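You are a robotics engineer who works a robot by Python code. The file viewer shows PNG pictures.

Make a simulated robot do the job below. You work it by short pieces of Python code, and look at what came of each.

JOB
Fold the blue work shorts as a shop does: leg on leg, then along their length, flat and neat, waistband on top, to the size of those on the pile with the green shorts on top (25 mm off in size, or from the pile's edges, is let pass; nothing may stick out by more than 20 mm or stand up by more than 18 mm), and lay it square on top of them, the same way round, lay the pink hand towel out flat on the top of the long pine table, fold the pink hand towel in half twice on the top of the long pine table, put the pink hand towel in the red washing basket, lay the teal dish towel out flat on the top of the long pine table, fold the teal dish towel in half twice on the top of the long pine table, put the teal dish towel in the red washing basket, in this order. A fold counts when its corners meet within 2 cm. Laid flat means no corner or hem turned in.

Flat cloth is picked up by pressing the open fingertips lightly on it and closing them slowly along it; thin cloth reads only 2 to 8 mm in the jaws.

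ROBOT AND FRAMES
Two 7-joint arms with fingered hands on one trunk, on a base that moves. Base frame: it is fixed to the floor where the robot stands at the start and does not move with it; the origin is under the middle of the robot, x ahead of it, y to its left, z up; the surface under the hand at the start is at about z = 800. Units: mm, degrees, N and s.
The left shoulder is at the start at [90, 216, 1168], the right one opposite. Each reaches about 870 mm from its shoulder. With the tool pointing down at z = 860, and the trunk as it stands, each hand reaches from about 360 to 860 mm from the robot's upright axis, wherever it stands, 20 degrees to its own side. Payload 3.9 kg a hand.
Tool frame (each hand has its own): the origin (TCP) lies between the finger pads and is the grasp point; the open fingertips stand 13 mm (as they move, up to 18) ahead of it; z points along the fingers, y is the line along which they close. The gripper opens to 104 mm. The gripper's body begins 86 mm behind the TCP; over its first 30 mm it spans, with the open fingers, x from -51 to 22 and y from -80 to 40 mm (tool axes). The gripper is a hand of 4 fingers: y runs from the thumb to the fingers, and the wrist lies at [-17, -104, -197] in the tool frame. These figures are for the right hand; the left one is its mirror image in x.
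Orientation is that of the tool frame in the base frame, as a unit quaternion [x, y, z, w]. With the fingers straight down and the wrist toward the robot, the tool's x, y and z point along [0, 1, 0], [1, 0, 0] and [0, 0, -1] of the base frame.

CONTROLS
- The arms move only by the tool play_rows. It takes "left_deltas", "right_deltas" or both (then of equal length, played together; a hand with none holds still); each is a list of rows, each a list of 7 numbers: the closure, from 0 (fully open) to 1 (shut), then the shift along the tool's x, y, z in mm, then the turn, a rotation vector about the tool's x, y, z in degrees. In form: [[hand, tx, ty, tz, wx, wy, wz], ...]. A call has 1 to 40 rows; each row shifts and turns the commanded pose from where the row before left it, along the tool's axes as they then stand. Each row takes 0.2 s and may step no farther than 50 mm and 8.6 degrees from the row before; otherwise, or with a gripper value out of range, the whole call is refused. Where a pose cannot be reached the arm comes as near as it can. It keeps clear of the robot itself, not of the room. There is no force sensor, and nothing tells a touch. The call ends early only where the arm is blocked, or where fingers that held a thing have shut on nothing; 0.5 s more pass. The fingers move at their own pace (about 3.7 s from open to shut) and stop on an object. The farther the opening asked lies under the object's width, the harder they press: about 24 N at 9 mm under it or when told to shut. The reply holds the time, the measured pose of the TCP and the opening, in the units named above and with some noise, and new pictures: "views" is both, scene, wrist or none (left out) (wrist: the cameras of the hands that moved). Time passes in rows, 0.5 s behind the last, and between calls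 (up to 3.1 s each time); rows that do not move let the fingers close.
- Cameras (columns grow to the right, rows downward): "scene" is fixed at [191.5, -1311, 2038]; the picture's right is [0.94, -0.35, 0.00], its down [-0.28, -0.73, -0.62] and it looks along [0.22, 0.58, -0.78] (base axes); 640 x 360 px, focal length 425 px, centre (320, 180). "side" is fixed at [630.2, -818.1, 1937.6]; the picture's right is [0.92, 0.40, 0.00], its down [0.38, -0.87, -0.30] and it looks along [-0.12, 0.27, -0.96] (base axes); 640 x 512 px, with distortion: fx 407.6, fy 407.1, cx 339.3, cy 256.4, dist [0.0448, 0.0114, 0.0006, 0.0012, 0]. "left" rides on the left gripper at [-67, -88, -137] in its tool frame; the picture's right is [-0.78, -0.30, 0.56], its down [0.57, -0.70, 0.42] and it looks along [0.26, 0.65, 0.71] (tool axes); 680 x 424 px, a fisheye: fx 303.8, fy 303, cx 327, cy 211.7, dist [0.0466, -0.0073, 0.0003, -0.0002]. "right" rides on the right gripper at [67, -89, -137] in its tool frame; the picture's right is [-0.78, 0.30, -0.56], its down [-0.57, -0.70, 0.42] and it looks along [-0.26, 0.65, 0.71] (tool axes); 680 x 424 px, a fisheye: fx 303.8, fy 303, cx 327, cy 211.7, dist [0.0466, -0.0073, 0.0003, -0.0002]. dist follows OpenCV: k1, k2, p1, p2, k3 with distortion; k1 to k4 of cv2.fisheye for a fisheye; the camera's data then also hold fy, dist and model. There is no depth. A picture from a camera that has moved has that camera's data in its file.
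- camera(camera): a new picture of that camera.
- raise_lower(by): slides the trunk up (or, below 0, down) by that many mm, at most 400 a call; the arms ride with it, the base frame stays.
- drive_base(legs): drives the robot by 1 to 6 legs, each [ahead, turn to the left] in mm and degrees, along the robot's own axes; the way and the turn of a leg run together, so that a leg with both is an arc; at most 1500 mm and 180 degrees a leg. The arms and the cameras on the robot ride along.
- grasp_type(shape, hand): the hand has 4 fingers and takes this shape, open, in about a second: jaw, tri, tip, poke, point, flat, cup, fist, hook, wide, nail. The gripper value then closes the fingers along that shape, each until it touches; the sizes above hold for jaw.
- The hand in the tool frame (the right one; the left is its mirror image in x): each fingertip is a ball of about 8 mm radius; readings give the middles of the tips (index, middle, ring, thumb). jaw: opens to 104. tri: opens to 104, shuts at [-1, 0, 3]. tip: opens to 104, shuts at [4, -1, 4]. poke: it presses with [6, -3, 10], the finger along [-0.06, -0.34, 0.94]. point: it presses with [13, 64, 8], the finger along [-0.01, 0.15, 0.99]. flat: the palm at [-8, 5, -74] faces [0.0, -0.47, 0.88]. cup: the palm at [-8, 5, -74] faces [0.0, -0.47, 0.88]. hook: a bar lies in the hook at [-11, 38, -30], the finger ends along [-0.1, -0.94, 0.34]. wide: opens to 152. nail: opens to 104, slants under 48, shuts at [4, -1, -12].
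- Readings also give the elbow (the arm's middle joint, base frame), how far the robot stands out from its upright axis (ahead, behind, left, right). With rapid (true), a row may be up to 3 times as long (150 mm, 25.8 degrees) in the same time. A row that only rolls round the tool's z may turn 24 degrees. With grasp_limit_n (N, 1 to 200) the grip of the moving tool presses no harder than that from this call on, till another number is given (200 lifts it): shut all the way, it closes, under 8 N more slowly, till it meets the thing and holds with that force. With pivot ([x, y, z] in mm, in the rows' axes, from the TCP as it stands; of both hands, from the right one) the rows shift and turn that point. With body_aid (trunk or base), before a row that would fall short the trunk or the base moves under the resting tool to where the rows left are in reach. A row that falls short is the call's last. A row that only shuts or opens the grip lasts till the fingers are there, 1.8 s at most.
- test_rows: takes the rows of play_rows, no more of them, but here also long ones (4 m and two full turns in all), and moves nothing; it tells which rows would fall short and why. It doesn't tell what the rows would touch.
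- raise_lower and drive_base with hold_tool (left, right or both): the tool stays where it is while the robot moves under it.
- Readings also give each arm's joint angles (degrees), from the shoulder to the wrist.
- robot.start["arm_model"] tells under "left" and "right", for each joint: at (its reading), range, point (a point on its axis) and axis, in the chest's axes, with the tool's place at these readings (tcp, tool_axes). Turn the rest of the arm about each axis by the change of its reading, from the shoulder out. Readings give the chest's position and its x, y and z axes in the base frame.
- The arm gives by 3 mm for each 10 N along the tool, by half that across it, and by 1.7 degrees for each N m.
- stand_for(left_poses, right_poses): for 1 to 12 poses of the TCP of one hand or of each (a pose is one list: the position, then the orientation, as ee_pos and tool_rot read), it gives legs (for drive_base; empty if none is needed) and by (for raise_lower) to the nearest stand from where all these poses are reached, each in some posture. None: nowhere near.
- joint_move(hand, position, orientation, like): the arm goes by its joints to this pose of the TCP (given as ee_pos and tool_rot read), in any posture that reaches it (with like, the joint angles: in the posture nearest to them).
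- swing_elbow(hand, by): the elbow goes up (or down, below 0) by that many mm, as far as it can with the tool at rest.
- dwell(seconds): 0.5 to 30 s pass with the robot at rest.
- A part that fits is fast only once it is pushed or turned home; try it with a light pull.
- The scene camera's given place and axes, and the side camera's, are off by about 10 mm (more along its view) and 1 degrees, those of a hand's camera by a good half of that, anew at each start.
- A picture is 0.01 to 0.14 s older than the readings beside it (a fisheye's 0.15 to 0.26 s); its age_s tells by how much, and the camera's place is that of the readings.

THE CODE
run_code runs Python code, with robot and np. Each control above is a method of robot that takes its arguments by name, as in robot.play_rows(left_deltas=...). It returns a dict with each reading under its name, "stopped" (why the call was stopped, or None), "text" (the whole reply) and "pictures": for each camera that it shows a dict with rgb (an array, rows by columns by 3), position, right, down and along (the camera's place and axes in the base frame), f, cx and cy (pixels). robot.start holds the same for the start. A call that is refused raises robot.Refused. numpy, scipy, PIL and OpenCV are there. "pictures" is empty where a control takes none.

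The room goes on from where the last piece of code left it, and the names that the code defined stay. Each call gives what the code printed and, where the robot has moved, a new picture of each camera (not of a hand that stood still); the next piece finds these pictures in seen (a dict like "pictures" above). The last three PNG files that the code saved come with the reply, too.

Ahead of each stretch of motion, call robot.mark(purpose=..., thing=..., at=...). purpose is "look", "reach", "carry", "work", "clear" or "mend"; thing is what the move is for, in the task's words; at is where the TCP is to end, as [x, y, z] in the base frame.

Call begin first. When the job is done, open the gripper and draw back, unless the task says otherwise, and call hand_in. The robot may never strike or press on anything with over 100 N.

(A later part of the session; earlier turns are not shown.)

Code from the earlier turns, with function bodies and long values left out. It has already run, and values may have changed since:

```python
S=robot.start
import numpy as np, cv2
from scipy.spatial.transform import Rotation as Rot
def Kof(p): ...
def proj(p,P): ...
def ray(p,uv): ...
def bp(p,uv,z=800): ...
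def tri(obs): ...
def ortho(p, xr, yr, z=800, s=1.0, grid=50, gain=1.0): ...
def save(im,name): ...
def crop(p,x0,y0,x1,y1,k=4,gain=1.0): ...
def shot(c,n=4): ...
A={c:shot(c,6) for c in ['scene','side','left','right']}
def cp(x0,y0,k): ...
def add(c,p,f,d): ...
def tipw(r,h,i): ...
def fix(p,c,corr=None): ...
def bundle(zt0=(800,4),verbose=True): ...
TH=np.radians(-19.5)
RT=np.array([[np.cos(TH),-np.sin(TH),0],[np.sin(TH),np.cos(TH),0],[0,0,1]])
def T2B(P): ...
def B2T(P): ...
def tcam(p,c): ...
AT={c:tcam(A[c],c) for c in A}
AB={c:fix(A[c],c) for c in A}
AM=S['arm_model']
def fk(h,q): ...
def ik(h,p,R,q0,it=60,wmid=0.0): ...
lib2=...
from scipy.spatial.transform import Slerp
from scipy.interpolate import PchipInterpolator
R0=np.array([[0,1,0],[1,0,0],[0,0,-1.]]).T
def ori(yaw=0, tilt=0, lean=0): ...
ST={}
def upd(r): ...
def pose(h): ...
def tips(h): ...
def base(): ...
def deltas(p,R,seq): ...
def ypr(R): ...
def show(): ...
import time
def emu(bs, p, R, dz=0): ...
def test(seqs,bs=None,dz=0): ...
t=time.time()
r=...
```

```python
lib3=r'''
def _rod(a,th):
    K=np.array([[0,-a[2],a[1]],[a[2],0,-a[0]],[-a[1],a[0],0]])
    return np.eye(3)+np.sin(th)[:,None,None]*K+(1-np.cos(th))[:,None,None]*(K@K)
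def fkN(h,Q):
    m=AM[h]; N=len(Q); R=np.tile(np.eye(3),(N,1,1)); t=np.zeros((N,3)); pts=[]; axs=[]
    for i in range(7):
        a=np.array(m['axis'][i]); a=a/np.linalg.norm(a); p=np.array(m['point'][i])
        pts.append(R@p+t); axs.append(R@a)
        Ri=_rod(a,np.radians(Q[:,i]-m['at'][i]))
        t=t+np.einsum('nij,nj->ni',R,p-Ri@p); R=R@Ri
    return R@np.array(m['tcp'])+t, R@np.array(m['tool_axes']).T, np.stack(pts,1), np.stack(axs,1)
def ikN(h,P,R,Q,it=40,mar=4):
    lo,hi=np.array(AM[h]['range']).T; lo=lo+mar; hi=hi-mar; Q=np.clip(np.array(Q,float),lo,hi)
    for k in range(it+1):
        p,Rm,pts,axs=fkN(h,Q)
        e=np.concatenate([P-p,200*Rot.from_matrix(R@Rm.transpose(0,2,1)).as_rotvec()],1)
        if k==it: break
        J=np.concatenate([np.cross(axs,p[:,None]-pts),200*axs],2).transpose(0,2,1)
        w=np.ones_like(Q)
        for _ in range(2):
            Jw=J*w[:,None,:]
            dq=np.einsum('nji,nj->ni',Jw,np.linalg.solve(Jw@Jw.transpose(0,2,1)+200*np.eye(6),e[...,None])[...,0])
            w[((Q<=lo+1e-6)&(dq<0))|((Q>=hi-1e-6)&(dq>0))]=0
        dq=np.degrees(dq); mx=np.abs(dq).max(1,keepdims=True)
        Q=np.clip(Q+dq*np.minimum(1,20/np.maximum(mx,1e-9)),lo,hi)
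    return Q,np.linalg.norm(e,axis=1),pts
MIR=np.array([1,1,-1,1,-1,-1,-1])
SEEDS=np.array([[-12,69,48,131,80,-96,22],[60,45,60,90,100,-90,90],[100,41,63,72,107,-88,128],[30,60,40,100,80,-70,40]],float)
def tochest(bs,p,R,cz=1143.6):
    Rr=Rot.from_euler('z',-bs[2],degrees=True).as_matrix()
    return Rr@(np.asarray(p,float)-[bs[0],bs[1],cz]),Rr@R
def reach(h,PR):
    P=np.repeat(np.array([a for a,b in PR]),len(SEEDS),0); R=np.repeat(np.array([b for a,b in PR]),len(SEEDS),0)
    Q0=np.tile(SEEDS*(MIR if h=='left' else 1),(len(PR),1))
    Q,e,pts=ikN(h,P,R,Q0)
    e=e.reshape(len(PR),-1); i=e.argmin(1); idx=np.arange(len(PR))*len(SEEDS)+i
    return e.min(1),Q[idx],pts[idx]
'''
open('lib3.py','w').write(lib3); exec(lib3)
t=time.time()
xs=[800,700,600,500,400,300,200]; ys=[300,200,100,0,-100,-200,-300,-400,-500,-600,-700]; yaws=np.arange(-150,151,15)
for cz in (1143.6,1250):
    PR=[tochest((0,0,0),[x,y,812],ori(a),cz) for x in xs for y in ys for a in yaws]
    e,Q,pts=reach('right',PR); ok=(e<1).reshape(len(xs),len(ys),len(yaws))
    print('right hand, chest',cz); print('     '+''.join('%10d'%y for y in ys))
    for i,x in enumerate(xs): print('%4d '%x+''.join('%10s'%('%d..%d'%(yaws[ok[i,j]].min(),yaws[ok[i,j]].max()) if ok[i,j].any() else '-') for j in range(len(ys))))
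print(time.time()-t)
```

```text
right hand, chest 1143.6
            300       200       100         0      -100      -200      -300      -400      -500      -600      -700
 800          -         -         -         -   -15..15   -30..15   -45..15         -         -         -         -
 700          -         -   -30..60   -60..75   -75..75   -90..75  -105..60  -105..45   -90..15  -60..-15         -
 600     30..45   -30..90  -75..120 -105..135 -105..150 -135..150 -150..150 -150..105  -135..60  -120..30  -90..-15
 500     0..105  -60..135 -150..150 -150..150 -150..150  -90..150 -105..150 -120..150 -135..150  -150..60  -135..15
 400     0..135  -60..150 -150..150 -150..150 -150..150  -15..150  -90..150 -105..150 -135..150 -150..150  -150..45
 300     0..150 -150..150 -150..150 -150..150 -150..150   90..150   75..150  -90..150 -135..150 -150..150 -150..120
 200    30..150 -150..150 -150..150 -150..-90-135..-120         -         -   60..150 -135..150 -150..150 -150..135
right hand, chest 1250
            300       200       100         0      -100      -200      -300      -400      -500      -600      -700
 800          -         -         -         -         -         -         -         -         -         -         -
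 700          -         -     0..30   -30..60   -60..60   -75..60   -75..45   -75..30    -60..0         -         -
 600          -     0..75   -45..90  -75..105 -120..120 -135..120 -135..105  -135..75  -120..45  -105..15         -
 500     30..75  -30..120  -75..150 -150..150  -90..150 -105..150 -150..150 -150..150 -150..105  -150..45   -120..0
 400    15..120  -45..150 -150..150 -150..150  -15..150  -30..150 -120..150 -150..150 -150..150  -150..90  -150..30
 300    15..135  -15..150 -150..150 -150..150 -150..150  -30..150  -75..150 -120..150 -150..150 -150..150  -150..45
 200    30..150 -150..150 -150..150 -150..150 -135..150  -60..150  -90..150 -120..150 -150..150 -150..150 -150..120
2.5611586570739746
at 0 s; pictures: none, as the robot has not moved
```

```python
def evalb(bs,cz,items):
    out=[]
    for h,p,R in items:
        e,Q,pts=reach(h,[tochest(bs,p,R,cz)]); out.append((e[0],Q[0],pts[0]))
    return out
res=[]
cands=[(u,v,a,cz) for u in (60,90,120,150) for v in (-30,0,30,60,100) for a in (10,19.5,30) for cz in (1090,1143.6)]
def batch(h,p,R): return reach(h,[tochest(c[:3],p,R,c[3]) for c in cands])
fs={(y,l):batch('right',[820,285,812],ori(y,0,-l))[0] for y in (60,75,90) for l in (0,15,30)}
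ne={(y,t):batch('left',[385,-195,825],ori(y,t,0)) for y in (-60,-90) for t in (0,-20)}
for i,c in enumerate(cands):
    a=[k for k in fs if fs[k][i]<1]; b=[k for k in ne if ne[k][0][i]<1]
    if a and b: print(c,a,b,ne[b[0]][2][i][5].round())
```

```text
(60, 30), (75, 15), (75, 30), (90, 30)] [(-60, 0), (-60, -20), (-90, 0), (-90, -20)] [ 192. -138.  -68.]
(120, -30, 19.5, 1143.6) [(60, 15), (60, 30), (75, 15), (75, 30), (90, 30)] [(-60, 0), (-60, -20), (-90, 0), (-90, -20)] [ 192. -138. -122.]
(120, -30, 30, 1090) [(60, 0), (60, 15), (60, 30), (75, 0), (75, 15), (75, 30), (90, 0), (90, 15), (90, 30)] [(-60, 0), (-60, -20), (-90, 0), (-90, -20)] [ 164. -171.  -68.]
(120, -30, 30, 1143.6) [(60, 0), (60, 15), (60, 30), (75, 0), (75, 15), (75, 30), (90, 15), (90, 30)] [(-60, 0), (-60, -20), (-90, 0), (-90, -20)] [ 164. -171. -122.]
(120, 0, 10, 1090) [(60, 30), (75, 30), (90, 30)] [(-60, 0), (-60, -20), (-90, 0), (-90, -20)] [ 207. -134.  -69.]
(120, 0, 10, 1143.6) [(75, 30), (90, 30)] [(-60, 0), (-60, -20), (-90, 0), (-90, -20)] [ 207. -134. -122.]
(120, 0, 19.5, 1090) [(60, 0), (60, 15), (60, 30), (75, 15), (75, 30), (90, 15), (90, 30)] [(-60, 0), (-60, -20), (-90, 0), (-90, -20)] [ 182. -166.  -68.]
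(120, 0, 19.5, 1143.6) [(60, 0), (60, 15), (60, 30), (75, 15), (75, 30), (90, 15), (90, 30)] [(-60, 0), (-60, -20), (-90, 0), (-90, -20)] [ 182. -166. -122.]
(120, 0, 30, 1090) [(60, 0), (60, 15), (60, 30), (75, 0), (75, 15), (75, 30), (90, 0), (90, 15), (90, 30)] [(-60, 0), (-60, -20), (-90, 0)] [ 149. -197.  -68.]
(120, 0, 30, 1143.6) [(60, 0), (60, 15), (60, 30), (75, 0), (75, 15), (75, 30), (90, 0), (90, 15), (90, 30)] [(-60, 0), (-60, -20), (-90, 0)] [ 149. -197. -122.]
(120, 30, 10, 1090) [(60, 15), (60, 30), (75, 15), (75, 30), (90, 30)] [(-60, 0), (-60, -20), (-90, 0), (-90, -20)] [ 202. -164.  -69.]
(120, 30, 10, 1143.6) [(60, 15), (60, 30), (75, 30), (90, 30)] [(-60, 0), (-60, -20), (-90, 0), (-90, -20)] [ 202. -164. -122.]
(120, 30, 19.5, 1090) [(60, 0), (60, 15), (60, 30), (75, 0), (75, 15), (75, 30), (90, 15), (90, 30)] [(-60, 0), (-60, -20), (-90, 0)] [ 172. -195.  -68.]
(120, 30, 19.5, 1143.6) [(60, 0), (60, 15), (60, 30), (75, 0), (75, 15), (75, 30), (90, 15), (90, 30)] [(-60, 0), (-60, -20), (-90, 0)] [ 172. -195. -122.]
(120, 30, 30, 1090) [(60, 0), (60, 15), (60, 30), (75, 0), (75, 15), (75, 30), (90, 0), (90, 15), (90, 30)] [(-60, 0), (-60, -20), (-90, 0), (-90, -20)] [ 134. -223.  -68.]
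(120, 30, 30, 1143.6) [(60, 0), (60, 15), (60, 30), (75, 0), (75, 15), (75, 30), (90, 0), (90, 15), (90, 30)] [(-60, 0), (-90, 0)] [ 134. -223. -122.]
(120, 60, 10, 1090) [(60, 0), (60, 15), (60, 30), (75, 15), (75, 30), (90, 15), (90, 30)] [(-60, 0), (-60, -20), (-90, 0)] [ 197. -193.  -68.]
(120, 60, 10, 1143.6) [(60, 0), (60, 15), (60, 30), (75, 15), (75, 30), (90, 30)] [(-60, 0), (-60, -20), (-90, 0)] [ 197. -193. -122.]
(120, 60, 19.5, 1090) [(60, 0), (60, 15), (60, 30), (75, 0), (75, 15), (75, 30), (90, 0), (90, 15), (90, 30)] [(-60, 0), (-60, -20), (-90, 0), (-90, -20)] [ 162. -223.  -68.]
(120, 60, 19.5, 1143.6) [(60, 0), (60, 15), (60, 30), (75, 0), (75, 15), (75, 30), (90, 15), (90, 30)] [(-60, 0), (-90, 0)] [ 162. -223. -122.]
(120, 60, 30, 1090) [(60, 0), (60, 15), (60, 30), (75, 0), (75, 15), (75, 30), (90, 0), (90, 15), (90, 30)] [(-60, 0), (-90, 0)] [ 119. -249.  -68.]
(120, 60, 30, 1143.6) [(60, 0), (60, 15), (60, 30), (75, 0), (75, 15), (75, 30), (90, 0), (90, 15), (90, 30)] [(-90, 0)] [ 169. -271. -122.]
(120, 100, 10, 1090) [(60, 0), (60, 15), (60, 30), (75, 0), (75, 15), (75, 30), (90, 15), (90, 30)] [(-60, 0), (-60, -20), (-90, 0), (-90, -20)] [ 190. -233.  -69.]
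(120, 100, 10, 1143.6) [(60, 0), (60, 15), (60, 30), (75, 15), (75, 30), (90, 15), (90, 30)] [(-60, 0), (-90, 0)] [ 190. -233. -122.]
(120, 100, 19.5, 1090) [(60, 0), (60, 15), (60, 30), (75, 0), (75, 15), (75, 30), (90, 0), (90, 15), (90, 30)] [(-60, 0)] [ 149. -261.  -68.]
(120, 100, 19.5, 1143.6) [(60, 0), (60, 15), (60, 30), (75, 0), (75, 15), (75, 30), (90, 0), (90, 15), (90, 30)] [(-60, 0), (-90, 0)] [ 149. -261. -122.]
(150, -30, 10, 1090) [(60, 30), (75, 30), (90, 30)] [(-60, 0), (-60, -20), (-90, 0), (-90, -20)] [183. -99. -69.]
(150, -30, 10, 1143.6) [(75, 30), (90, 30)] [(-60, 0), (-60, -20), (-90, 0), (-90, -20)] [ 183.  -99. -122.]
(150, -30, 19.5, 1090) [(60, 0), (60, 15), (60, 30), (75, 0), (75, 15), (75, 30), (90, 15), (90, 30)] [(-60, 0), (-60, -20), (-90, 0), (-90, -20)] [ 164. -128.  -68.]
(150, -30, 19.5, 1143.6) [(60, 0), (60, 15), (60, 30), (75, 15), (75, 30), (90, 15), (90, 30)] [(-60, 0), (-60, -20), (-90, 0), (-90, -20)] [ 164. -128. -122.]
(150, -30, 30, 1090) [(60, 0), (60, 15), (60, 30), (75, 0), (75, 15), (75, 30), (90, 0), (90, 15), (90, 30)] [(-60, 0), (-60, -20), (-90, 0), (-90, -20)] [ 138. -156.  -68.]
(150, -30, 30, 1143.6) [(60, 0), (60, 15), (60, 30), (75, 0), (75, 15), (75, 30), (90, 0), (90, 15), (90, 30)] [(-60, 0), (-60, -20), (-90, 0), (-90, -20)] [ 138. -156. -122.]
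(150, 0, 10, 1090) [(60, 0), (60, 15), (60, 30), (75, 15), (75, 30), (90, 15), (90, 30)] [(-60, 0), (-60, -20), (-90, 0), (-90, -20)] [ 178. -129.  -69.]
(150, 0, 10, 1143.6) [(60, 15), (60, 30), (75, 15), (75, 30), (90, 30)] [(-60, 0), (-60, -20), (-90, 0), (-90, -20)] [ 178. -129. -122.]
(150, 0, 19.5, 1090) [(60, 0), (60, 15), (60, 30), (75, 0), (75, 15), (75, 30), (90, 15), (90, 30)] [(-60, 0), (-60, -20), (-90, 0)] [ 154. -156.  -69.]
(150, 0, 19.5, 1143.6) [(60, 0), (60, 15), (60, 30), (75, 0), (75, 15), (75, 30), (90, 15), (90, 30)] [(-60, 0), (-60, -20), (-90, 0), (-90, -20)] [ 154. -156. -122.]
(150, 0, 30, 1090) [(60, 0), (60, 15), (60, 30), (75, 0), (75, 15), (75, 30), (90, 0), (90, 15), (90, 30)] [(-60, 0), (-60, -20), (-90, 0)] [ 123. -182.  -68.]
(150, 0, 30, 1143.6) [(60, 0), (60, 15), (60, 30), (75, 0), (75, 15), (75, 30), (90, 0), (90, 15), (90, 30)] [(-60, 0), (-60, -20), (-90, 0)] [ 123. -182. -122.]
(150, 30, 10, 1090) [(60, 0), (60, 15), (60, 30), (75, 0), (75, 15), (75, 30), (90, 15), (90, 30)] [(-60, 0), (-60, -20), (-90, 0)] [ 172. -158.  -69.]
(150, 30, 10, 1143.6) [(60, 0), (60, 15), (60, 30), (75, 15), (75, 30), (90, 15), (90, 30)] [(-60, 0), (-60, -20), (-90, 0), (-90, -20)] [ 172. -158. -122.]
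(150, 30, 19.5, 1090) [(60, 0), (60, 15), (60, 30), (75, 0), (75, 15), (75, 30), (90, 0), (90, 15), (90, 30)] [(-60, 0), (-60, -20), (-90, 0)] [ 144. -185.  -69.]
(150, 30, 19.5, 1143.6) [(60, 0), (60, 15), (60, 30), (75, 0), (75, 15), (75, 30), (90, 0), (90, 15), (90, 30)] [(-60, 0), (-60, -20), (-90, 0)] [ 144. -185. -122.]
(150, 30, 30, 1090) [(60, 0), (60, 15), (60, 30), (75, 0), (75, 15), (75, 30), (90, 0), (90, 15), (90, 30)] [(-60, 0), (-60, -20), (-90, 0), (-90, -20)] [ 108. -208.  -68.]
(150, 30, 30, 1143.6) [(60, 0), (60, 15), (60, 30), (75, 0), (75, 15), (75, 30), (90, 0), (90, 15), (90, 30)] [(-60, 0), (-90, 0)] [ 108. -208. -122.]
(150, 60, 10, 1090) [(60, 0), (60, 15), (60, 30), (75, 0), (75, 15), (75, 30), (90, 15), (90, 30)] [(-60, 0), (-60, -20), (-90, 0)] [ 167. -188.  -69.]
(150, 60, 10, 1143.6) [(60, 0), (60, 15), (60, 30), (75, 0), (75, 15), (75, 30), (90, 15), (90, 30)] [(-60, 0), (-60, -20), (-90, 0)] [ 167. -188. -122.]
(150, 60, 19.5, 1090) [(60, 0), (60, 15), (60, 30), (75, 0), (75, 15), (75, 30), (90, 0), (90, 15), (90, 30)] [(-60, 0), (-60, -20), (-90, 0), (-90, -20)] [ 134. -213.  -69.]
(150, 60, 19.5, 1143.6) [(60, 0), (60, 15), (60, 30), (75, 0), (75, 15), (75, 30), (90, 0), (90, 15), (90, 30)] [(-60, 0), (-90, 0)] [ 134. -213. -122.]
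(150, 60, 30, 1090) [(60, 0), (60, 15), (60, 30), (75, 0), (75, 15), (75, 30), (90, 0), (90, 15), (90, 30)] [(-60, 0)] [  93. -234.  -68.]
(150, 100, 10, 1090) [(60, 0), (60, 15), (60, 30), (75, 0), (75, 15), (75, 30), (90, 0), (90, 15), (90, 30)] [(-60, 0), (-60, -20), (-90, 0), (-90, -20)] [ 160. -227.  -69.]
(150, 100, 10, 1143.6) [(60, 0), (60, 15), (60, 30), (75, 0), (75, 15), (75, 30), (90, 0), (90, 15), (90, 30)] [(-60, 0), (-90, 0)] [ 160. -227. -122.]
(150, 100, 19.5, 1090) [(60, 0), (60, 15), (60, 30), (75, 0), (75, 15), (75, 30), (90, 0), (90, 15), (90, 30)] [(-60, 0)] [ 120. -251.  -68.]
(150, 100, 30, 1090) [(60, 0), (60, 15), (60, 30), (75, 0), (75, 15), (75, 30), (90, 0), (90, 15), (90, 30)] [(-60, 0)] [  73. -268.  -68.]
at 0 s; pictures: none, as the robot has not moved
```

```python
def short(r): return {k:v for k,v in r.items() if 'fall short' in k or 'near' in k or 'clear' in k} or r['text'][:200]
def fold1(ly,ry,rl,lt=0):
    L=[([450,380,1000],ori(-30),0),([385,400,880],ori(ly),0),([385,400,812],ori(ly),0)]
    Rr=[([700,-50,1050],ori(45,0,-rl/2),0),([820,285,880],ori(ry,0,-rl),0),([820,285,812],ori(ry,0,-rl),0)]
    for a in (30,60,90,120,150,175):
        c,s=np.cos(np.radians(a)),np.sin(np.radians(a))
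        L.append(([385,106+295*c,812+230*s],ori(ly,lt*a/180),0)); Rr.append(([820,106+180*c,812+140*s],ori(ry,25*a/180,-rl),0))
    return {'left':L,'right':Rr}
for bs in [(85,30,19.5),(60,21,19.5),(110,39,19.5),(100,25,10)]:
    for ly,ry,rl in [(-85,70,25),(-65,60,20)]:
        print(bs,ly,ry,rl,short(test(fold1(ly,ry,rl),bs)))
```

```text
(85, 30, 19.5) -85 70 25 {'left hand would fall short': 'row 1, 2, 3, 4, 5, 6, 7, 8, 9 (row 1: joint 7 at its end (1 is at the shoulder); short by 79.0 mm and 12.0 degrees; another posture of the arm reaches the last pose; with body_aid the robot looks for a place from which the rows are in reach)'}
(85, 30, 19.5) -65 60 20 {'left hand would fall short': 'row 1, 2, 3, 4, 5, 6, 7 (row 1: joint 7 at its end (1 is at the shoulder); short by 79.0 mm and 12.0 degrees; another posture of the arm reaches the last pose; with body_aid the robot looks for a place from which the rows are in reach)'}
(60, 21, 19.5) -85 70 25 {'left hand would fall short': 'row 1, 2, 3, 4, 5, 6, 7, 8, 9 (row 1: joint 7 at its end (1 is at the shoulder); short by 81.0 mm and 13.0 degrees; another posture of the arm reaches the last pose; with body_aid the robot looks for a place from which the rows are in reach)'}
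(60, 21, 19.5) -65 60 20 {'left hand would fall short': 'row 1, 2, 3, 4, 5, 6, 7 (row 1: joint 7 at its end (1 is at the shoulder); short by 81.0 mm and 13.0 degrees; another posture of the arm reaches the last pose; with body_aid the robot looks for a place from which the rows are in reach)', 'right hand would fall short': 'row 3 (row 3: the arm is stretched; short by 18.0 mm and 0.0 degrees; another posture of the arm reaches the last pose; with body_aid the robot looks for a place from which the rows are in reach)'}
(110, 39, 19.5) -85 70 25 {'left hand would fall short': 'row 1, 2, 3, 4, 5, 6, 7, 8, 9 (row 1: joint 7 at its end (1 is at the shoulder); short by 78.0 mm and 11.0 degrees; another posture of the arm reaches the last pose; with body_aid the robot looks for a place from which the rows are in reach)'}
(110, 39, 19.5) -65 60 20 {'left hand would fall short': 'row 1, 2, 3, 4, 5, 6, 7, 8, 9 (row 1: joint 7 at its end (1 is at the shoulder); short by 78.0 mm and 11.0 degrees; another posture of the arm reaches the last pose; with body_aid the robot looks for a place from which the rows are in reach)'}
(100, 25, 10) -85 70 25 {'left hand would fall short': 'row 1, 2, 3, 4, 5, 6, 7, 8 (row 1: joint 7 at its end (1 is at the shoulder); short by 92.0 mm and 10.0 degrees; another posture of the arm reaches the last pose; with body_aid the robot looks for a place from which the rows are in reach)', 'right hand would fall short': 'row 3 (row 3: the arm is stretched; short by 8.0 mm and 0.0 degrees; another posture of the arm reaches the last pose; with body_aid the robot looks for a place from which the rows are in reach)'}
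(100, 25, 10) -65 60 20 {'left hand would fall short': 'row 1, 2, 3, 4, 5, 6 (row 1: joint 7 at its end (1 is at the shoulder); short by 92.0 mm and 10.0 degrees; another posture of the arm reaches the last pose; with body_aid the robot looks for a place from which the rows are in reach)', 'right hand would fall short': 'row 3 (row 3: the arm is stretched; short by 34.0 mm and 0.0 degrees; another posture of the arm reaches the last pose; with body_aid the robot looks for a place from which the rows are in reach)'}
at 0 s; pictures: scene, side
```

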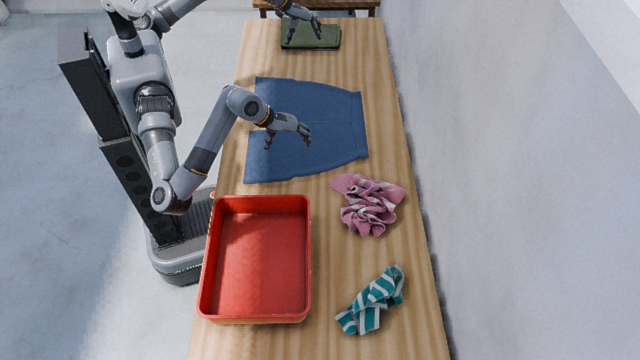

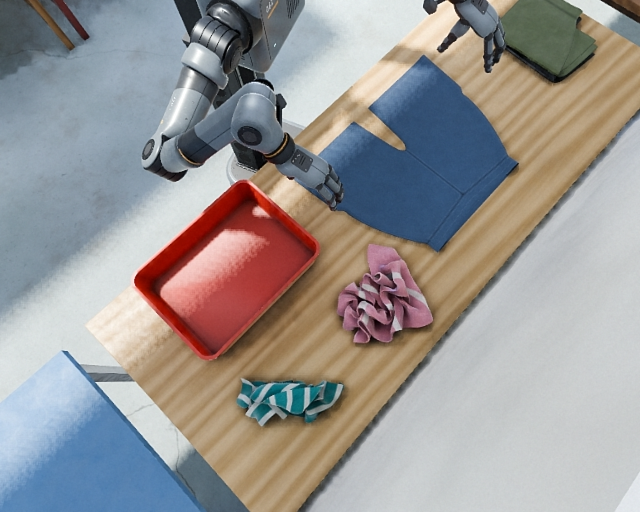

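```python
rng=np.random.default_rng(0)
def family(h,bs,p,R,cz=1143.6,n=300,mar=3):
    P,Rc=tochest(bs,p,R,cz); lo,hi=np.array(AM[h]['range']).T
    Q,e,pts=ikN(h,np.tile(P,(n,1)),np.tile(Rc,(n,1,1)),rng.uniform(lo,hi,(n,7)),it=60,mar=mar)
    ok=e<0.5; return Q[ok],pts[ok]
def listfam(h,bs,p,R,cz=1143.6,k=8):
    Q,pts=family(h,bs,p,R,cz)
    sg=1 if h=='left' else -1
    for br in (1,-1):
        m=np.where(Q[:,5]*sg*br>0)[0]
        if len(m)==0: continue
        m=m[np.argsort(pts[m,3,2])]
        for i in m[np.unique(np.linspace(0,len(m)-1,k if br==1 else 3).astype(int))]:
            print('  ',Q[i].round().astype(int).tolist(),'elbow',pts[i,3].round(),'wrist',pts[i,5].round())
bs=(85,30,19.5)
for p,R in [([385,400,812],ori(-85)),([385,106,1040],ori(-85)),([385,-195,825],ori(-85))]:
    print(p); listfam('left',bs,p,R)
```

```text
[385, 400, 812]
   [5, 31, 8, 99, -110, 112, 88] elbow [ 125.  374. -243.] wrist [ 449.  346. -135.]
   [6, 56, -11, 98, -87, 91, 91] elbow [ 127.  458. -162.] wrist [ 449.  346. -135.]
   [24, 82, -47, 101, -61, 67, 84] elbow [157. 499. -42.] wrist [ 449.  346. -135.]
   [105, -20, 141, 121, 99, 102, -8] elbow [329.  51.  17.] wrist [ 449.  346. -135.]
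   [107, -18, 143, 121, 97, 100, -9] elbow [332.  55.  28.] wrist [ 449.  346. -135.]
   [108, -17, 144, 121, 96, 99, -9] elbow [334.  58.  34.] wrist [ 449.  346. -135.]
   [91, 87, -130, 106, -30, 47, 63] elbow [212. 474.  81.] wrist [ 449.  346. -135.]
   [101, 83, -144, 107, -22, 45, 57] elbow [225. 461. 102.] wrist [ 449.  346. -135.]
   [3, 31, 2, 120, 77, -112, -71] elbow [ 115.  374. -245.] wrist [ 449.  346. -135.]
   [13, 76, -25, 120, 108, -72, -72] elbow [138. 498. -69.] wrist [ 449.  346. -135.]
   [114, 75, -143, 114, 161, -41, -108] elbow [251. 427. 141.] wrist [ 449.  346. -135.]
[385, 106, 1040]
   [42, 15, -20, 121, -103, 112, 156] elbow [ 298.  258. -188.] wrist [351.  68.  93.]
   [52, 36, -32, 121, -87, 91, 158] elbow [ 322.  341. -112.] wrist [351.  68.  93.]
   [69, 56, -50, 123, -71, 70, 154] elbow [320. 395.  -6.] wrist [351.  68.  93.]
   [82, 64, -66, 124, -61, 59, 148] elbow [307. 407.  58.] wrist [351.  68.  93.]
   [97, 69, -82, 126, -52, 51, 141] elbow [292. 406. 111.] wrist [351.  68.  93.]
   [124, 69, -112, 129, -31, 39, 124] elbow [258. 386. 191.] wrist [351.  68.  93.]
   [137, 67, -127, 131, -17, 35, 111] elbow [237. 366. 227.] wrist [351.  68.  93.]
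   [154, 58, -144, 136, 10, 32, 87] elbow [199. 322. 278.] wrist [351.  68.  93.]
   [128, 70, -96, 141, 143, -37, -30] elbow [244. 383. 207.] wrist [351.  69.  93.]
   [143, 65, -110, 138, 161, -33, -45] elbow [218. 350. 252.] wrist [351.  69.  93.]
   [167, 44, -134, 127, -150, -38, -88] elbow [155. 244. 316.] wrist [351.  69.  93.]
[385, -195, 825]
   [19, -20, -55, 86, -152, 83, 143] elbow [ 165.   96. -245.] wrist [ 250. -215. -122.]
   [19, -20, -55, 86, -152, 83, 143] elbow [ 165.   96. -245.] wrist [ 250. -215. -122.]
   [38, -12, -62, 84, -136, 73, 156] elbow [ 242.  116. -214.] wrist [ 250. -215. -122.]
   [53, -8, -69, 83, -124, 64, 165] elbow [ 293.  122. -171.] wrist [ 250. -215. -122.]
   [109, -5, -105, 83, -64, 18, 169] elbow [334.  63.  60.] wrist [ 250. -215. -122.]
   [120, -7, -114, 88, -23, 6, 139] elbow [313.  44.  98.] wrist [ 250. -215. -122.]
   [143, -14, -104, 96, 160, 2, -23] elbow [229.  -7. 158.] wrist [ 250. -215. -122.]
   [155, -18, -111, 101, 122, 17, 24] elbow [181. -27. 167.] wrist [ 250. -215. -122.]
   [17, -20, -72, 96, 24, -84, -19] elbow [ 147.   94. -250.] wrist [ 250. -215. -122.]
   [67, -3, -86, 102, 53, -55, 16] elbow [ 330.  128. -122.] wrist [ 250. -215. -122.]
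   [154, -20, -112, 82, -118, -17, -93] elbow [181. -32. 159.] wrist [ 250. -215. -122.]
at 0 s; pictures: none, as the robot has not moved
```

```python
def brief(h,bs,p,R,cz=1143.6,ez=(-190,-110,-30,60)):
    Q,pts=family(h,bs,p,R,cz,n=500)
    sg=1 if h=='left' else -1
    print(h,bs,p,ypr(R).round())
    for br in (1,-1):
        m=np.where((Q[:,5]*sg*br>0)&(np.abs(Q[:,2])<125))[0]
        if len(m)==0: print('   none'); continue
        out=[]
        for z in ez:
            i=m[np.abs(pts[m,3,2]-z).argmin()]
            if abs(pts[i,3,2]-z)<30: out.append('%d:%s'%(pts[i,3,2],Q[i].round().astype(int).tolist()))
        print('  ',br,' '.join(out))
for p,R in [([385,400,812],ori(-90)),([385,250,1000],ori(-90)),([385,106,1040],ori(-90)),([385,-50,1000],ori(-90)),([385,-195,825],ori(-90)),([385,-195,825],ori(-90,-25)),([567,85,812],ori(0)),([567,85,1120],ori(0))]:
    brief('left',bs,p,R)
b2=(130,400,55)
for p,R in [([490,920,1110],ori(90)),([490,615,840],ori(90,30))]: brief('left',b2,p,R)
for p,R in [([820,285,812],ori(70,0,-25)),([820,-80,825],ori(70,25,-25)),([567,-150,812],ori(0)),([567,-150,1120],ori(0))]: brief('right',bs,p,R)
for p,R in [([750,920,1110],ori(90)),([750,615,840],ori(90,30))]: brief('right',b2,p,R)
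```

```text
left (85, 30, 19.5) [385, 400, 812] [-90.  -0.   0.]
   1 -186:[7, 49, -7, 97, -93, 99, 87] -111:[13, 67, -26, 97, -76, 83, 86] -29:[32, 83, -56, 100, -58, 68, 79] 60:[80, 87, -116, 103, -37, 53, 65]
   -1 -190:[5, 49, -6, 119, 90, -100, -72] -102:[11, 69, -20, 119, 104, -81, -74] -39:[23, 81, -37, 119, 114, -70, -78] 62:[76, 89, -97, 118, 132, -54, -89]
left (85, 30, 19.5) [385, 250, 1000] [-90.  -0.   0.]
   1 -188:[29, 36, -8, 118, -89, 112, 131] -113:[33, 56, -19, 119, -75, 94, 128] -29:[44, 74, -36, 120, -62, 79, 122] 58:[69, 87, -67, 123, -49, 66, 112]
   -1 -190:[27, 37, -5, 139, 101, -111, -28] -110:[31, 58, -11, 139, 111, -93, -33] -29:[40, 74, -22, 139, 120, -78, -39] 52:[61, 88, -44, 139, 131, -66, -46]
left (85, 30, 19.5) [385, 106, 1040] [-90.  -0.   0.]
   1 -183:[43, 15, -21, 119, -100, 112, 152] -111:[53, 35, -32, 119, -85, 92, 154] -35:[64, 50, -45, 120, -73, 77, 150] 59:[83, 63, -67, 123, -58, 60, 142]
   -1 -189:[41, 16, -24, 140, 86, -112, -7] -129:[49, 34, -28, 141, 96, -95, -7] -41:[61, 51, -37, 141, 106, -77, -10]
left (85, 30, 19.5) [385, -50, 1000] [-90.  -0.   0.]
   1 -185:[47, -2, -39, 109, -118, 101, 158] -108:[63, 14, -49, 108, -101, 83, 165] -32:[77, 24, -60, 109, -88, 68, 166] 53:[93, 32, -74, 110, -74, 52, 164]
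   -1 -195:[45, -1, -49, 128, 61, -103, -3] -116:[61, 15, -54, 130, 74, -84, 5] -21:[78, 27, -62, 131, 84, -65, 8] 51:[91, 33, -70, 131, 92, -52, 8]
left (85, 30, 19.5) [385, -195, 825] [-90.  -0.   0.]
   1 -193:[46, -11, -64, 81, -126, 70, 154] -109:[69, -5, -78, 80, -106, 52, 164] -35:[86, -3, -89, 80, -88, 38, 166] 59:[109, -5, -107, 82, -49, 17, 151]
   -1 -186:[50, -8, -78, 99, 49, -67, -2] -109:[70, -3, -86, 101, 59, -52, 10] -31:[87, -1, -93, 102, 66, -38, 19] 49:[106, -3, -102, 102, 70, -21, 31]
left (85, 30, 19.5) [385, -195, 825] [-90. -25.   0.]
   none
   -1 -31:[91, -19, -85, 82, 80, -68, 10] 62:[116, -18, -92, 82, 104, -49, 9]
left (85, 30, 19.5) [567, 85, 812] [-0. -0.  0.]
   1 -190:[42, 20, -51, 103, -160, 83, -132] -109:[60, 28, -67, 101, -147, 76, -116] -29:[78, 30, -83, 99, -136, 67, -103] 60:[98, 27, -102, 98, -126, 54, -89]
   -1 -189:[44, 22, -71, 109, 14, -83, 68] -113:[61, 29, -84, 112, 24, -76, 84] -29:[79, 31, -99, 113, 32, -67, 98] 60:[99, 28, -115, 114, 37, -55, 115]
left (85, 30, 19.5) [567, 85, 1120] [-0. -0.  0.]
   1 -28:[77, 18, -30, 99, -135, 111, -134] 59:[91, 33, -48, 97, -114, 96, -123]
   -1 -30:[77, 21, -44, 115, 50, -111, 68] 59:[91, 36, -57, 117, 67, -95, 77]
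left (130, 400, 55) [490, 920, 1110] [90. -0.  0.]
   1 59:[92, 29, -49, 68, -134, 111, -103]
   -1 59:[93, 32, -64, 87, 59, -110, 100]
left (130, 400, 55) [490, 615, 840] [90. 30.  0.]
   none
   none
right (85, 30, 19.5) [820, 285, 812] [ 70.  -0. -25.]
   1 -110:[64, 13, -58, 48, 40, -43, -6] -29:[82, 20, -102, 52, 65, -27, 16]
   -1 -110:[62, 7, -17, 31, -151, 44, 137] -30:[84, 16, -112, 28, -59, 24, 145]
right (85, 30, 19.5) [820, -80, 825] [ 70.  25. -25.]
   1 -187:[13, 47, -3, 90, 89, -47, -74] -111:[69, -6, 95, 80, 0, -97, -123] -28:[86, 4, 123, 74, -25, -92, -140] 53:[85, 74, -122, 71, -139, -35, -148]
   -1 -192:[15, 44, -4, 67, -75, 49, 78] -109:[22, 66, -41, 73, -28, 30, 61] -29:[44, 79, -79, 84, 25, 23, 25] 43:[80, 78, -124, 90, 66, 30, -1]
right (85, 30, 19.5) [567, -150, 812] [-0. -0.  0.]
   1 85:[-63, 112, 15, 139, 10, -48, 114]
   -1 -191:[-27, 42, 16, 134, -150, 74, -148] -107:[-29, 64, 13, 133, -144, 67, -130] -25:[-29, 84, 9, 133, -140, 59, -114] 54:[-22, 103, -2, 133, -138, 51, -97]
right (85, 30, 19.5) [567, -150, 1120] [-0. -0.  0.]
   none
   -1 -29:[3, 80, 41, 126, -103, 107, -136] 60:[-46, 94, 77, 124, -92, 87, -133]
right (130, 400, 55) [750, 920, 1110] [90. -0.  0.]
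   1 60:[89, 38, -46, 39, 83, -76, -18]
   -1 57:[97, 12, 92, 34, 132, 85, 121]
right (130, 400, 55) [750, 615, 840] [90. 30.  0.]
   1 -198:[-12, 45, 16, 108, 93, -50, -49] -111:[-16, 67, 6, 107, 115, -33, -55] -29:[-11, 85, -7, 102, 152, -24, -79] 60:[61, 100, -96, 94, -150, -32, -123]
   -1 -184:[-11, 50, 8, 87, -65, 47, 103] -116:[-13, 67, -8, 90, -35, 33, 89] -25:[-9, 88, -29, 101, 17, 24, 52] 57:[58, 101, -106, 109, 57, 31, 21]
at 0 s; pictures: none, as the robot has not moved
```

```python
def mark(purpose,thing,p): robot.mark(purpose=purpose,thing=thing,at=[float(round(a,1)) for a in T2B(p)])
def quat(R): return [float(a) for a in Rot.from_matrix(RT@R).as_quat()]
mark('reach','blue work shorts',[820,280,815])
r=upd(robot.drive_base(legs=[[100,0]])); show(); print(r['text'][:300])
```

```text
t 1.5 stopped None base [96.1 35.6 19.4] chest z 1143.7
left [ 688.7  219.8 1154.5] ypr [19.7 -0.2  0.4] gap 103.8 q [102.0, 41.0, -63.0, 72.0, -107.0, 88.0, -128.0] elb [ 336.  418. 1263.]
   tips [[-11.7, 58.8, 3.3], [11.1, 59.4, 4.2], [34.5, 59.7, 0.3], [0.8, -60.2, 1.4]]
right [ 633.3 -243.8 1098.3] ypr [19.4 -0.1 -0.2] gap 103.8 q [-12.0, 69.0, 48.0, 131.0, 80.0, -96.0, 22.0] elb [ 308. -423. 1061.]
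   tips [[12.2, 59.0, 3.5], [-10.6, 60.3, 3.7], [-34.4, 60.9, -0.1], [-0.5, -59.7, 1.3]]
clock: 1.5
left_ee_pos: [722.6, -22.7, 1154.5]
left_tool_rot: [0.706, 0.708, 0.001, -0.004]
left_finger_gap: 103.8
left_shape: jaw
left_fingertips: [[-11.7, 58.8, 3.3], [11.1, 59.4, 4.2], [34.5, 59.7, 0.3], [0.8, -60.2, 1.4]]
left_joint angles: [102.3, 40.8, -63.3, 72.0, -107.4, 87.7, -127.9]
left_e
at 2 s; pictures: scene, right, left, side
```

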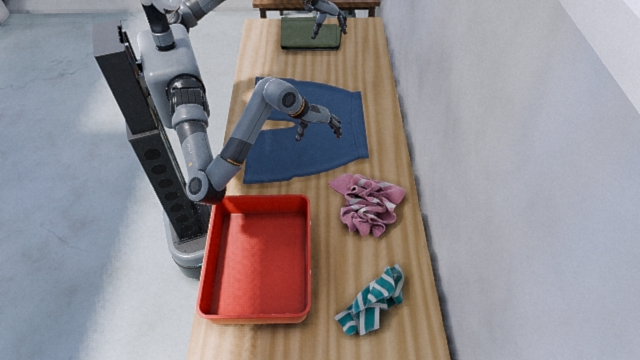

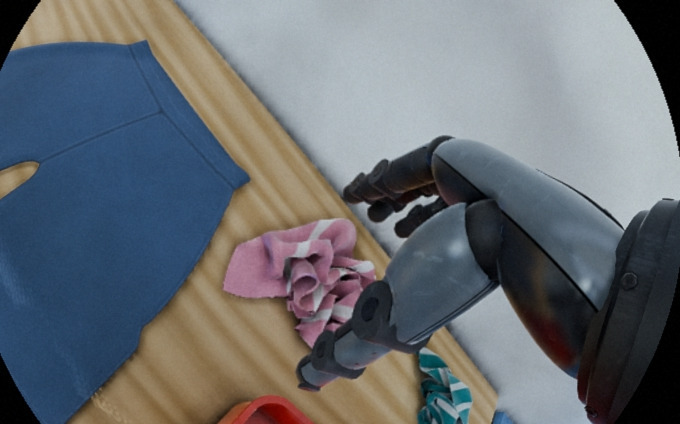

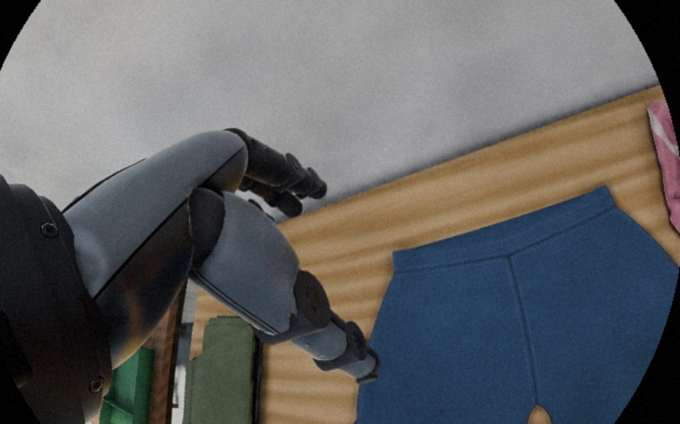

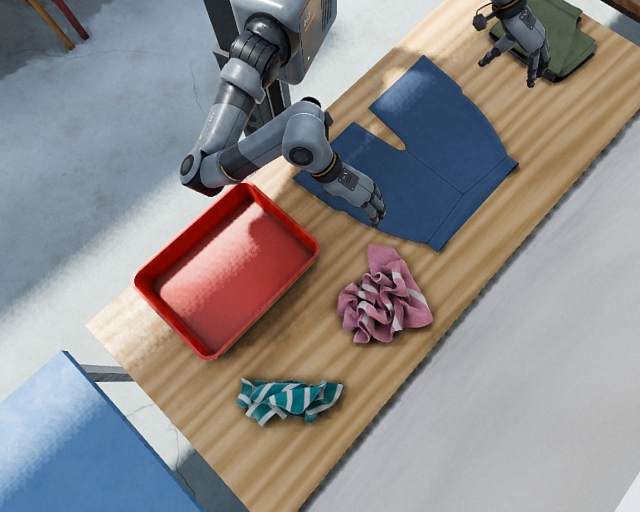

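```python
def jpath(h,q1,q0=None,n=11):
    q0=np.array(ST[h+'_joint angles'] if q0 is None else q0); b=base(); cz=ST['chest position'][2]
    Q=q0+np.linspace(0,1,n)[:,None]*(np.array(q1)-q0); p,R,pts,_=fkN(h,Q)
    Rb=Rot.from_euler('z',b[2],degrees=True).as_matrix(); o=np.array([b[0],b[1],cz])
    for i in range(n): print('  tcp',(Rb@p[i]+o).round(),'wrist',(Rb@pts[i,5]+o).round(),'elbow',(Rb@pts[i,3]+o).round())
def solve(h,p,R,like):
    P,Rc=tochest(base(),p,R,ST['chest position'][2]); Q,e,pts=ikN(h,P[None],Rc[None],np.array([like],float),it=80); return Q[0],e[0]
for like in ([15,68,-20,125,105,-85,-65],[15,66,-26,105,-76,85,95]):
    q,e=solve('left',[384,398,910],ori(-90),like); print(q,e); jpath('left',q)
```

```text
[ 10.6  76.1  -6.3 126.3 115.6 -86.6 -66.4] 3.378776504340192e-13
  tcp [ 690.  221. 1157.] wrist [ 586.  201. 1353.] elbow [ 339.  420. 1263.]
  tcp [ 665.  131. 1171.] wrist [ 572.  237. 1344.] elbow [ 330.  449. 1226.]
  tcp [ 642.   95. 1251.] wrist [ 558.  284. 1336.] elbow [ 314.  475. 1190.]
  tcp [ 643.  136. 1347.] wrist [ 546.  336. 1323.] elbow [ 291.  497. 1157.]
  tcp [ 668.  242. 1403.] wrist [ 533.  390. 1304.] elbow [ 263.  516. 1128.]
  tcp [ 701.  371. 1386.] wrist [ 518.  439. 1277.] elbow [ 230.  530. 1104.]
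  tcp [ 718.  476. 1296.] wrist [ 501.  479. 1244.] elbow [ 195.  541. 1086.]
  tcp [ 698.  525. 1163.] wrist [ 480.  506. 1208.] elbow [ 158.  548. 1074.]
  tcp [ 631.  513. 1032.] wrist [ 457.  519. 1171.] elbow [ 121.  551. 1069.]
  tcp [521. 460. 941.] wrist [ 430.  517. 1137.] elbow [  85.  552. 1071.]
  tcp [384. 398. 910.] wrist [ 401.  503. 1106.] elbow [  53.  551. 1079.]
[ 13.4  74.3 -16.1 106.3 -68.2  88.4  94.5] 1.9489255539051802e-13
  tcp [ 690.  221. 1157.] wrist [ 586.  201. 1353.] elbow [ 339.  420. 1263.]
  tcp [ 682.  227. 1121.] wrist [ 588.  243. 1323.] elbow [ 331.  448. 1227.]
  tcp [ 673.  241. 1093.] wrist [ 583.  285. 1292.] elbow [ 316.  473. 1191.]
  tcp [ 661.  263. 1066.] wrist [ 574.  325. 1262.] elbow [ 295.  495. 1158.]
  tcp [ 645.  291. 1039.] wrist [ 559.  363. 1232.] elbow [ 268.  512. 1129.]
  tcp [ 620.  323. 1010.] wrist [ 539.  398. 1203.] elbow [ 237.  527. 1104.]
  tcp [586. 352. 980.] wrist [ 515.  429. 1177.] elbow [ 203.  537. 1085.]
  tcp [543. 377. 953.] wrist [ 488.  455. 1154.] elbow [ 168.  545. 1072.]
  tcp [492. 393. 930.] wrist [ 459.  476. 1135.] elbow [ 131.  549. 1064.]
  tcp [438. 400. 916.] wrist [ 429.  492. 1119.] elbow [  96.  550. 1064.]
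  tcp [384. 398. 910.] wrist [ 401.  502. 1107.] elbow [  64.  550. 1069.]
at 2 s; pictures: none, as the robot has not moved
```

```python
q,e=solve('left',[384,398,900],ori(-90),[15,66,-26,105,-76,85,95])
mark('reach','blue work shorts',[384,394,815])
r=upd(robot.joint_move(hand='left',position=[float(a) for a in T2B([384,398,900])],orientation=quat(ori(-90)),like=[float(a) for a in q])); show()
def fold1(ly,ry,rl,ly2,ry2,rt=20,lt=0):
    L=[([384,398,890],ori(ly),0.3),([384,394,880],ori(ly),0.6),([384,394,815],ori(ly),0.6)]
    Rr=[([760,50,1000],ori(45,0,-rl/2),0.3),([820,275,880],ori(ry,0,-rl),0.6),([820,275,815],ori(ry,0,-rl),0.6)]
    for a in (30,60,90,120,150,178):
        c,s=np.cos(np.radians(a)),np.sin(np.radians(a)); f=a/180
        L.append(([384,106+285*c,815+220*s],ori(ly+(ly2-ly)*f,lt*f),1)); Rr.append(([820,106+165*c,815+130*s],ori(ry+(ry2-ry)*f,rt*f,-rl),1))
    return {'left':L,'right':Rr}
for a in [(-90,70,15,-90,100),(-90,75,20,-95,100),(-90,70,15,-100,90),(-90,80,25,-100,100,20,-15)]:
    print(a,short(test(fold1(*a))))
```

```text
t 6.1 stopped None base [96.  35.6 19.4] chest z 1142.9
left [383.9 397.9 899.4] ypr [-90.1   0.1   0.1] gap 103.8 q [14.0, 74.0, -18.0, 105.0, -68.0, 87.0, 93.0] elb [  62.  547. 1068.]
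   tips [[-11.7, 58.8, 3.3], [11.1, 59.4, 4.2], [34.5, 59.7, 0.3], [0.8, -60.2, 1.4]]
right [ 631.5 -244.2 1099.4] ypr [19.4  0.  -0.2] gap 103.8 q [-12.0, 69.0, 48.0, 131.0, 80.0, -96.0, 22.0] elb [ 309. -422. 1061.]
   tips [[12.2, 59.0, 3.5], [-10.6, 60.3, 3.7], [-34.4, 60.9, -0.1], [-0.5, -59.7, 1.3]]
(-90, 70, 15, -90, 100) every row is in reach
left fingertips at the last pose, as now bent (base frame): [[272.0, -348.0, 819.0], [293.0, -357.0, 818.0], [316.0, -365.0, 822.0], [323.0, -240.0, 821.0]]
right fingertips at t
(-90, 75, 20, -95, 100) every row is in reach
left fingertips at the last pose, as now bent (base frame): [[268.0, -346.0, 819.0], [288.0, -356.0, 818.0], [310.0, -366.0, 822.0], [328.0, -242.0, 821.0]]
right fingertips at t
(-90, 70, 15, -100, 90) every row is in reach
left fingertips at the last pose, as now bent (base frame): [[264.0, -342.0, 819.0], [283.0, -355.0, 818.0], [304.0, -366.0, 822.0], [332.0, -245.0, 821.0]]
right fingertips at t
(-90, 80, 25, -100, 100, 20, -15) every row is in reach
left fingertips at the last pose, as now bent (base frame): [[265.0, -340.0, 804.0], [285.0, -352.0, 803.0], [305.0, -364.0, 807.0], [332.0, -246.0, 837.0]]
right fingertips at t
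at 6 s; pictures: scene, left, side
```

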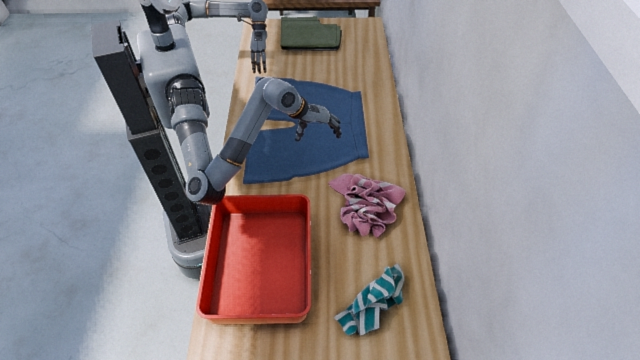

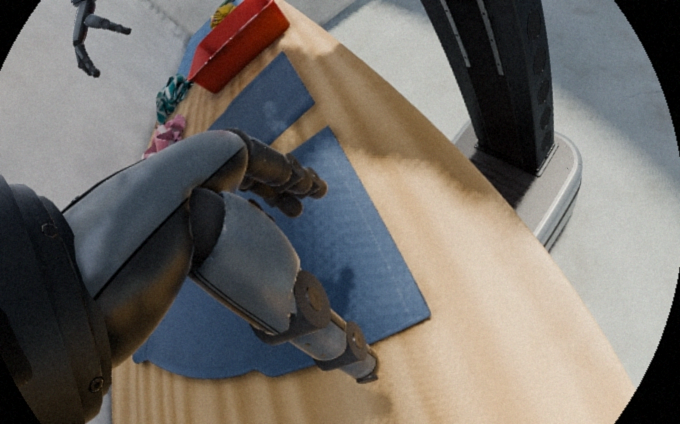

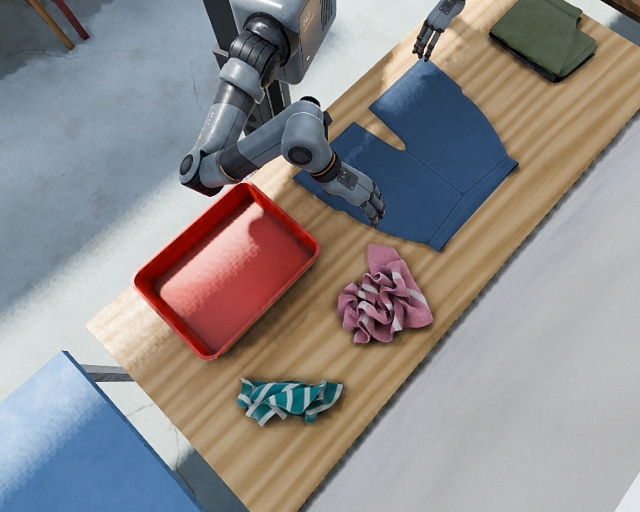

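```python
lib4=r'''
CMD={}
def sync(hs=('left','right'),g=None):
    for h in hs:
        p,R=pose(h); CMD[h]=(p,R,(CMD[h][2] if h in CMD else 0.0) if g is None else g)
def plan(wp,v=45,w=7.5,ns=None,ease=True,start=None):
    hs=list(wp); K=len(wp[hs[0]]); st=start or CMD
    full={h:[st[h]]+[(np.asarray(p,float),R,g) for p,R,g in wp[h]] for h in hs}
    T=[]
    for k in range(K):
        t=0.3
        for h in hs:
            a,b=full[h][k],full[h][k+1]
            t=max(t,np.linalg.norm(b[0]-a[0])/v,np.degrees(Rot.from_matrix(a[1].T@b[1]).magnitude())/w)
        if ns is not None and ns[k]: t=max(t,ns[k])
        T.append(t)
    tt=np.r_[0,np.cumsum(T)]; N=int(np.ceil(tt[-1]-1e-6))+(2 if ease and tt[-1]>2.5 else 0)
    while True:
        wgt=np.ones(N)
        if ease and N>=5: wgt[[0,-1]]=0.35; wgt[[1,-2]]=0.75
        s=np.clip(np.cumsum(wgt)/wgt.sum()*tt[-1],0,tt[-1]); out={}
        for h in hs:
            P=PchipInterpolator(tt,np.array([a[0] for a in full[h]]))(s)
            Rs=Slerp(tt,Rot.from_matrix([a[1] for a in full[h]]))(s).as_matrix()
            G=np.interp(s,tt,[a[2] for a in full[h]])
            out[h]=list(zip(P,Rs,G))
        ok=True
        for h in hs:
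            d=np.array(deltas(st[h][0],st[h][1],out[h]))
            if np.linalg.norm(d[:,1:4],axis=1).max()>49.5 or np.linalg.norm(d[:,4:],axis=1).max()>8.5: ok=False
        if ok: return out
        N+=1
def check(seq):
    kw={}
    for h,s in seq.items():
        n=len(s); idx=list(range(n)) if n<=40 else list(np.unique(np.linspace(0,n-1,40).round().astype(int)))
        kw[h+'_deltas']=deltas(CMD[h][0],CMD[h][1],[s[i] for i in idx])
    r=robot.test_rows(**kw); bad={k:v for k,v in r.items() if 'fall short' in k}
    return bad if bad else (None if 'every row is in reach' in r['text'] else r['text'])
def run(seq,chk=True,**kw):
    if chk:
        b=check(seq)
        if b: print('NOT RUN',b); return None
    n=len(next(iter(seq.values())))
    for i in range(0,n,40):
        a={h+'_deltas':deltas(CMD[h][0],CMD[h][1],s[i:i+40]) for h,s in seq.items()}
        r=upd(robot.play_rows(**a,**kw))
        for h,s in seq.items(): CMD[h]=s[min(i+39,n-1)]
        if r['stopped']:
            print('STOPPED',r['stopped'],r['text'][:400]); sync(list(seq)); return r
    return r
def go(wp,v=45,w=7.5,ns=None,ease=True,chk=True,**kw): return run(plan(wp,v,w,ns,ease),chk,**kw)
def err():
    for h in CMD:
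        p,R=pose(h); print(h,'cmd',CMD[h][0],'g %.2f'%CMD[h][2],'err',p-CMD[h][0],'rot',np.degrees(Rot.from_matrix(CMD[h][1].T@R).as_rotvec()),'gap',ST[h+'_finger_gap'],'\n    tipsT',tips(h).round(1).tolist(),'\n    tool',ST[h+'_fingertips'])
def look(cs=('scene','side','left','right'),n=4): return {c:tcam(shot(c,n),c) for c in cs}
def markpts(im,p,P,k=1,x0=0,y0=0,col=(255,0,0)):
    for q in proj(p,np.asarray(P,float).reshape(-1,3)):
        cv2.circle(im,(int((q[0]-x0+.5)*k),int((q[1]-y0+.5)*k)),3,col,-1)
    return im
'''
open('lib4.py','w').write(lib4); exec(lib4)
sync(g=0.0); CMD['left']=(np.array([384,398,900.]),ori(-90),0.0)
B=shot('left',4)
mark('reach','blue work shorts',[820,275,860])
r=go({'left':[([384,397,880],ori(-90),0.4),([384,395,845],ori(-90),0.62)],
      'right':[([770,60,1000],ori(48,0,-8),0.4),([818,275,860],ori(72,4,-16),0.62)]})
show(); err()
```

```text
t 9.8 stopped None base [96.  35.6 19.4] chest z 1143.6
left [384.3 395.  844.8] ypr [-90.2   0.1   0.1] gap 40.0 q [12.0, 71.0, -23.0, 103.0, -73.0, 83.0, 89.0] elb [  61.  541. 1048.]
   tips [[-8.4, 27.8, 4.0], [11.0, 27.3, 3.6], [32.2, 28.0, 0.2], [0.4, -28.0, 3.0]]
right [818.7 274.3 859. ] ypr [ 71.9   3.9 -16.1] gap 37.7 q [64.0, 23.0, -56.0, 61.0, 56.0, -47.0, -11.0] elb [ 516.  -92. 1051.]
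   tips [[8.6, 26.7, 4.3], [-11.1, 28.8, 4.2], [-32.3, 27.4, 0.9], [-0.6, -26.8, 2.5]]
left cmd [384. 395. 845.] g 0.62 err [ 0.3  0.  -0.2] rot [-0.1  0.1  0.2] gap 40.0 
    tipsT [[375.8, 367.3, 840.8], [395.2, 367.7, 841.3], [416.4, 366.9, 844.7], [384.8, 423.0, 841.8]] 
    tool [[-8.4, 27.8, 4.0], [11.0, 27.3, 3.6], [32.2, 28.0, 0.2], [0.4, -28.0, 3.0]]
right cmd [818. 275. 860.] g 0.62 err [ 0.7 -0.7 -1. ] rot [ 0.1 -0.1  0.1] gap 37.7 
    tipsT [[819.8, 302.3, 854.2], [838.4, 298.4, 859.9], [856.4, 290.8, 868.9], [812.1, 248.5, 855.0]] 
    tool [[8.6, 26.7, 4.3], [-11.1, 28.8, 4.2], [-32.3, 27.4, 0.9], [-0.6, -26.8, 2.5]]
at 10 s; pictures: scene, right, left, side
```

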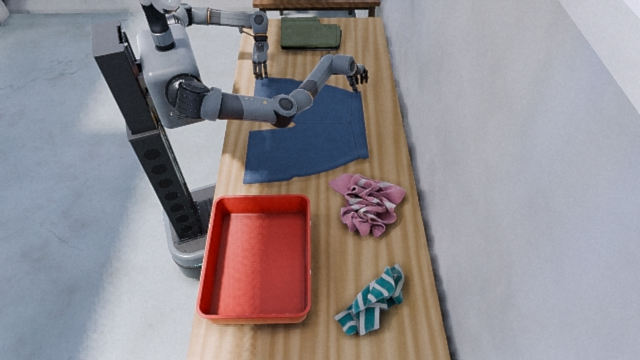

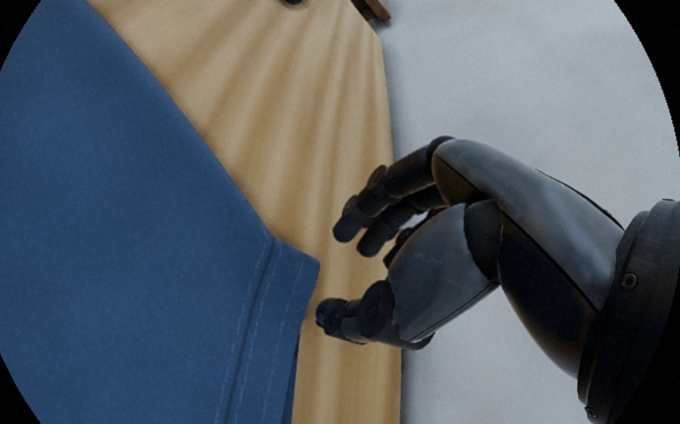

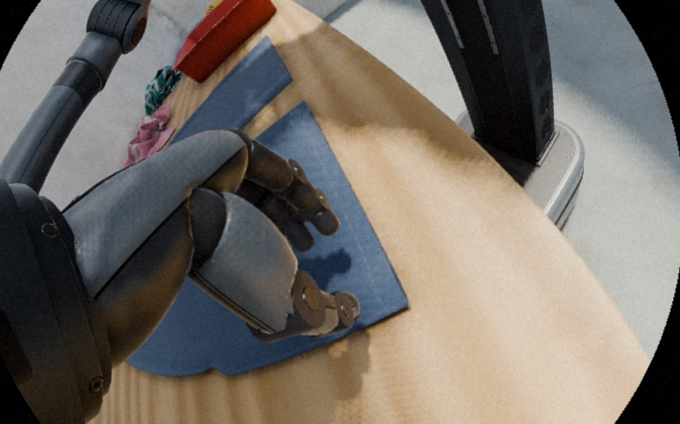

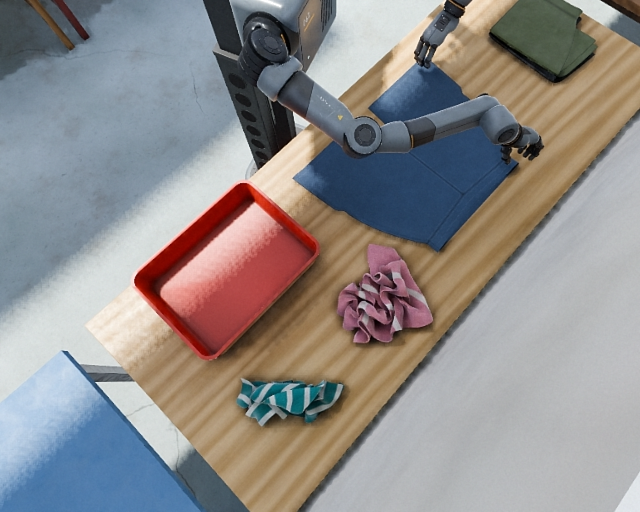

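```python
C={c:shot(c,4) for c in ('left','right','side')}
save(crop(C['left'],230,20,450,380,3,1.6),'a.png')
save(crop(C['right'],200,160,420,400,5,1.7),'b.png')
save(crop(B,230,30,460,400,3,1.6),'c.png')
```

```text
at 10 s; pictures: a.png, b.png, c.png
```

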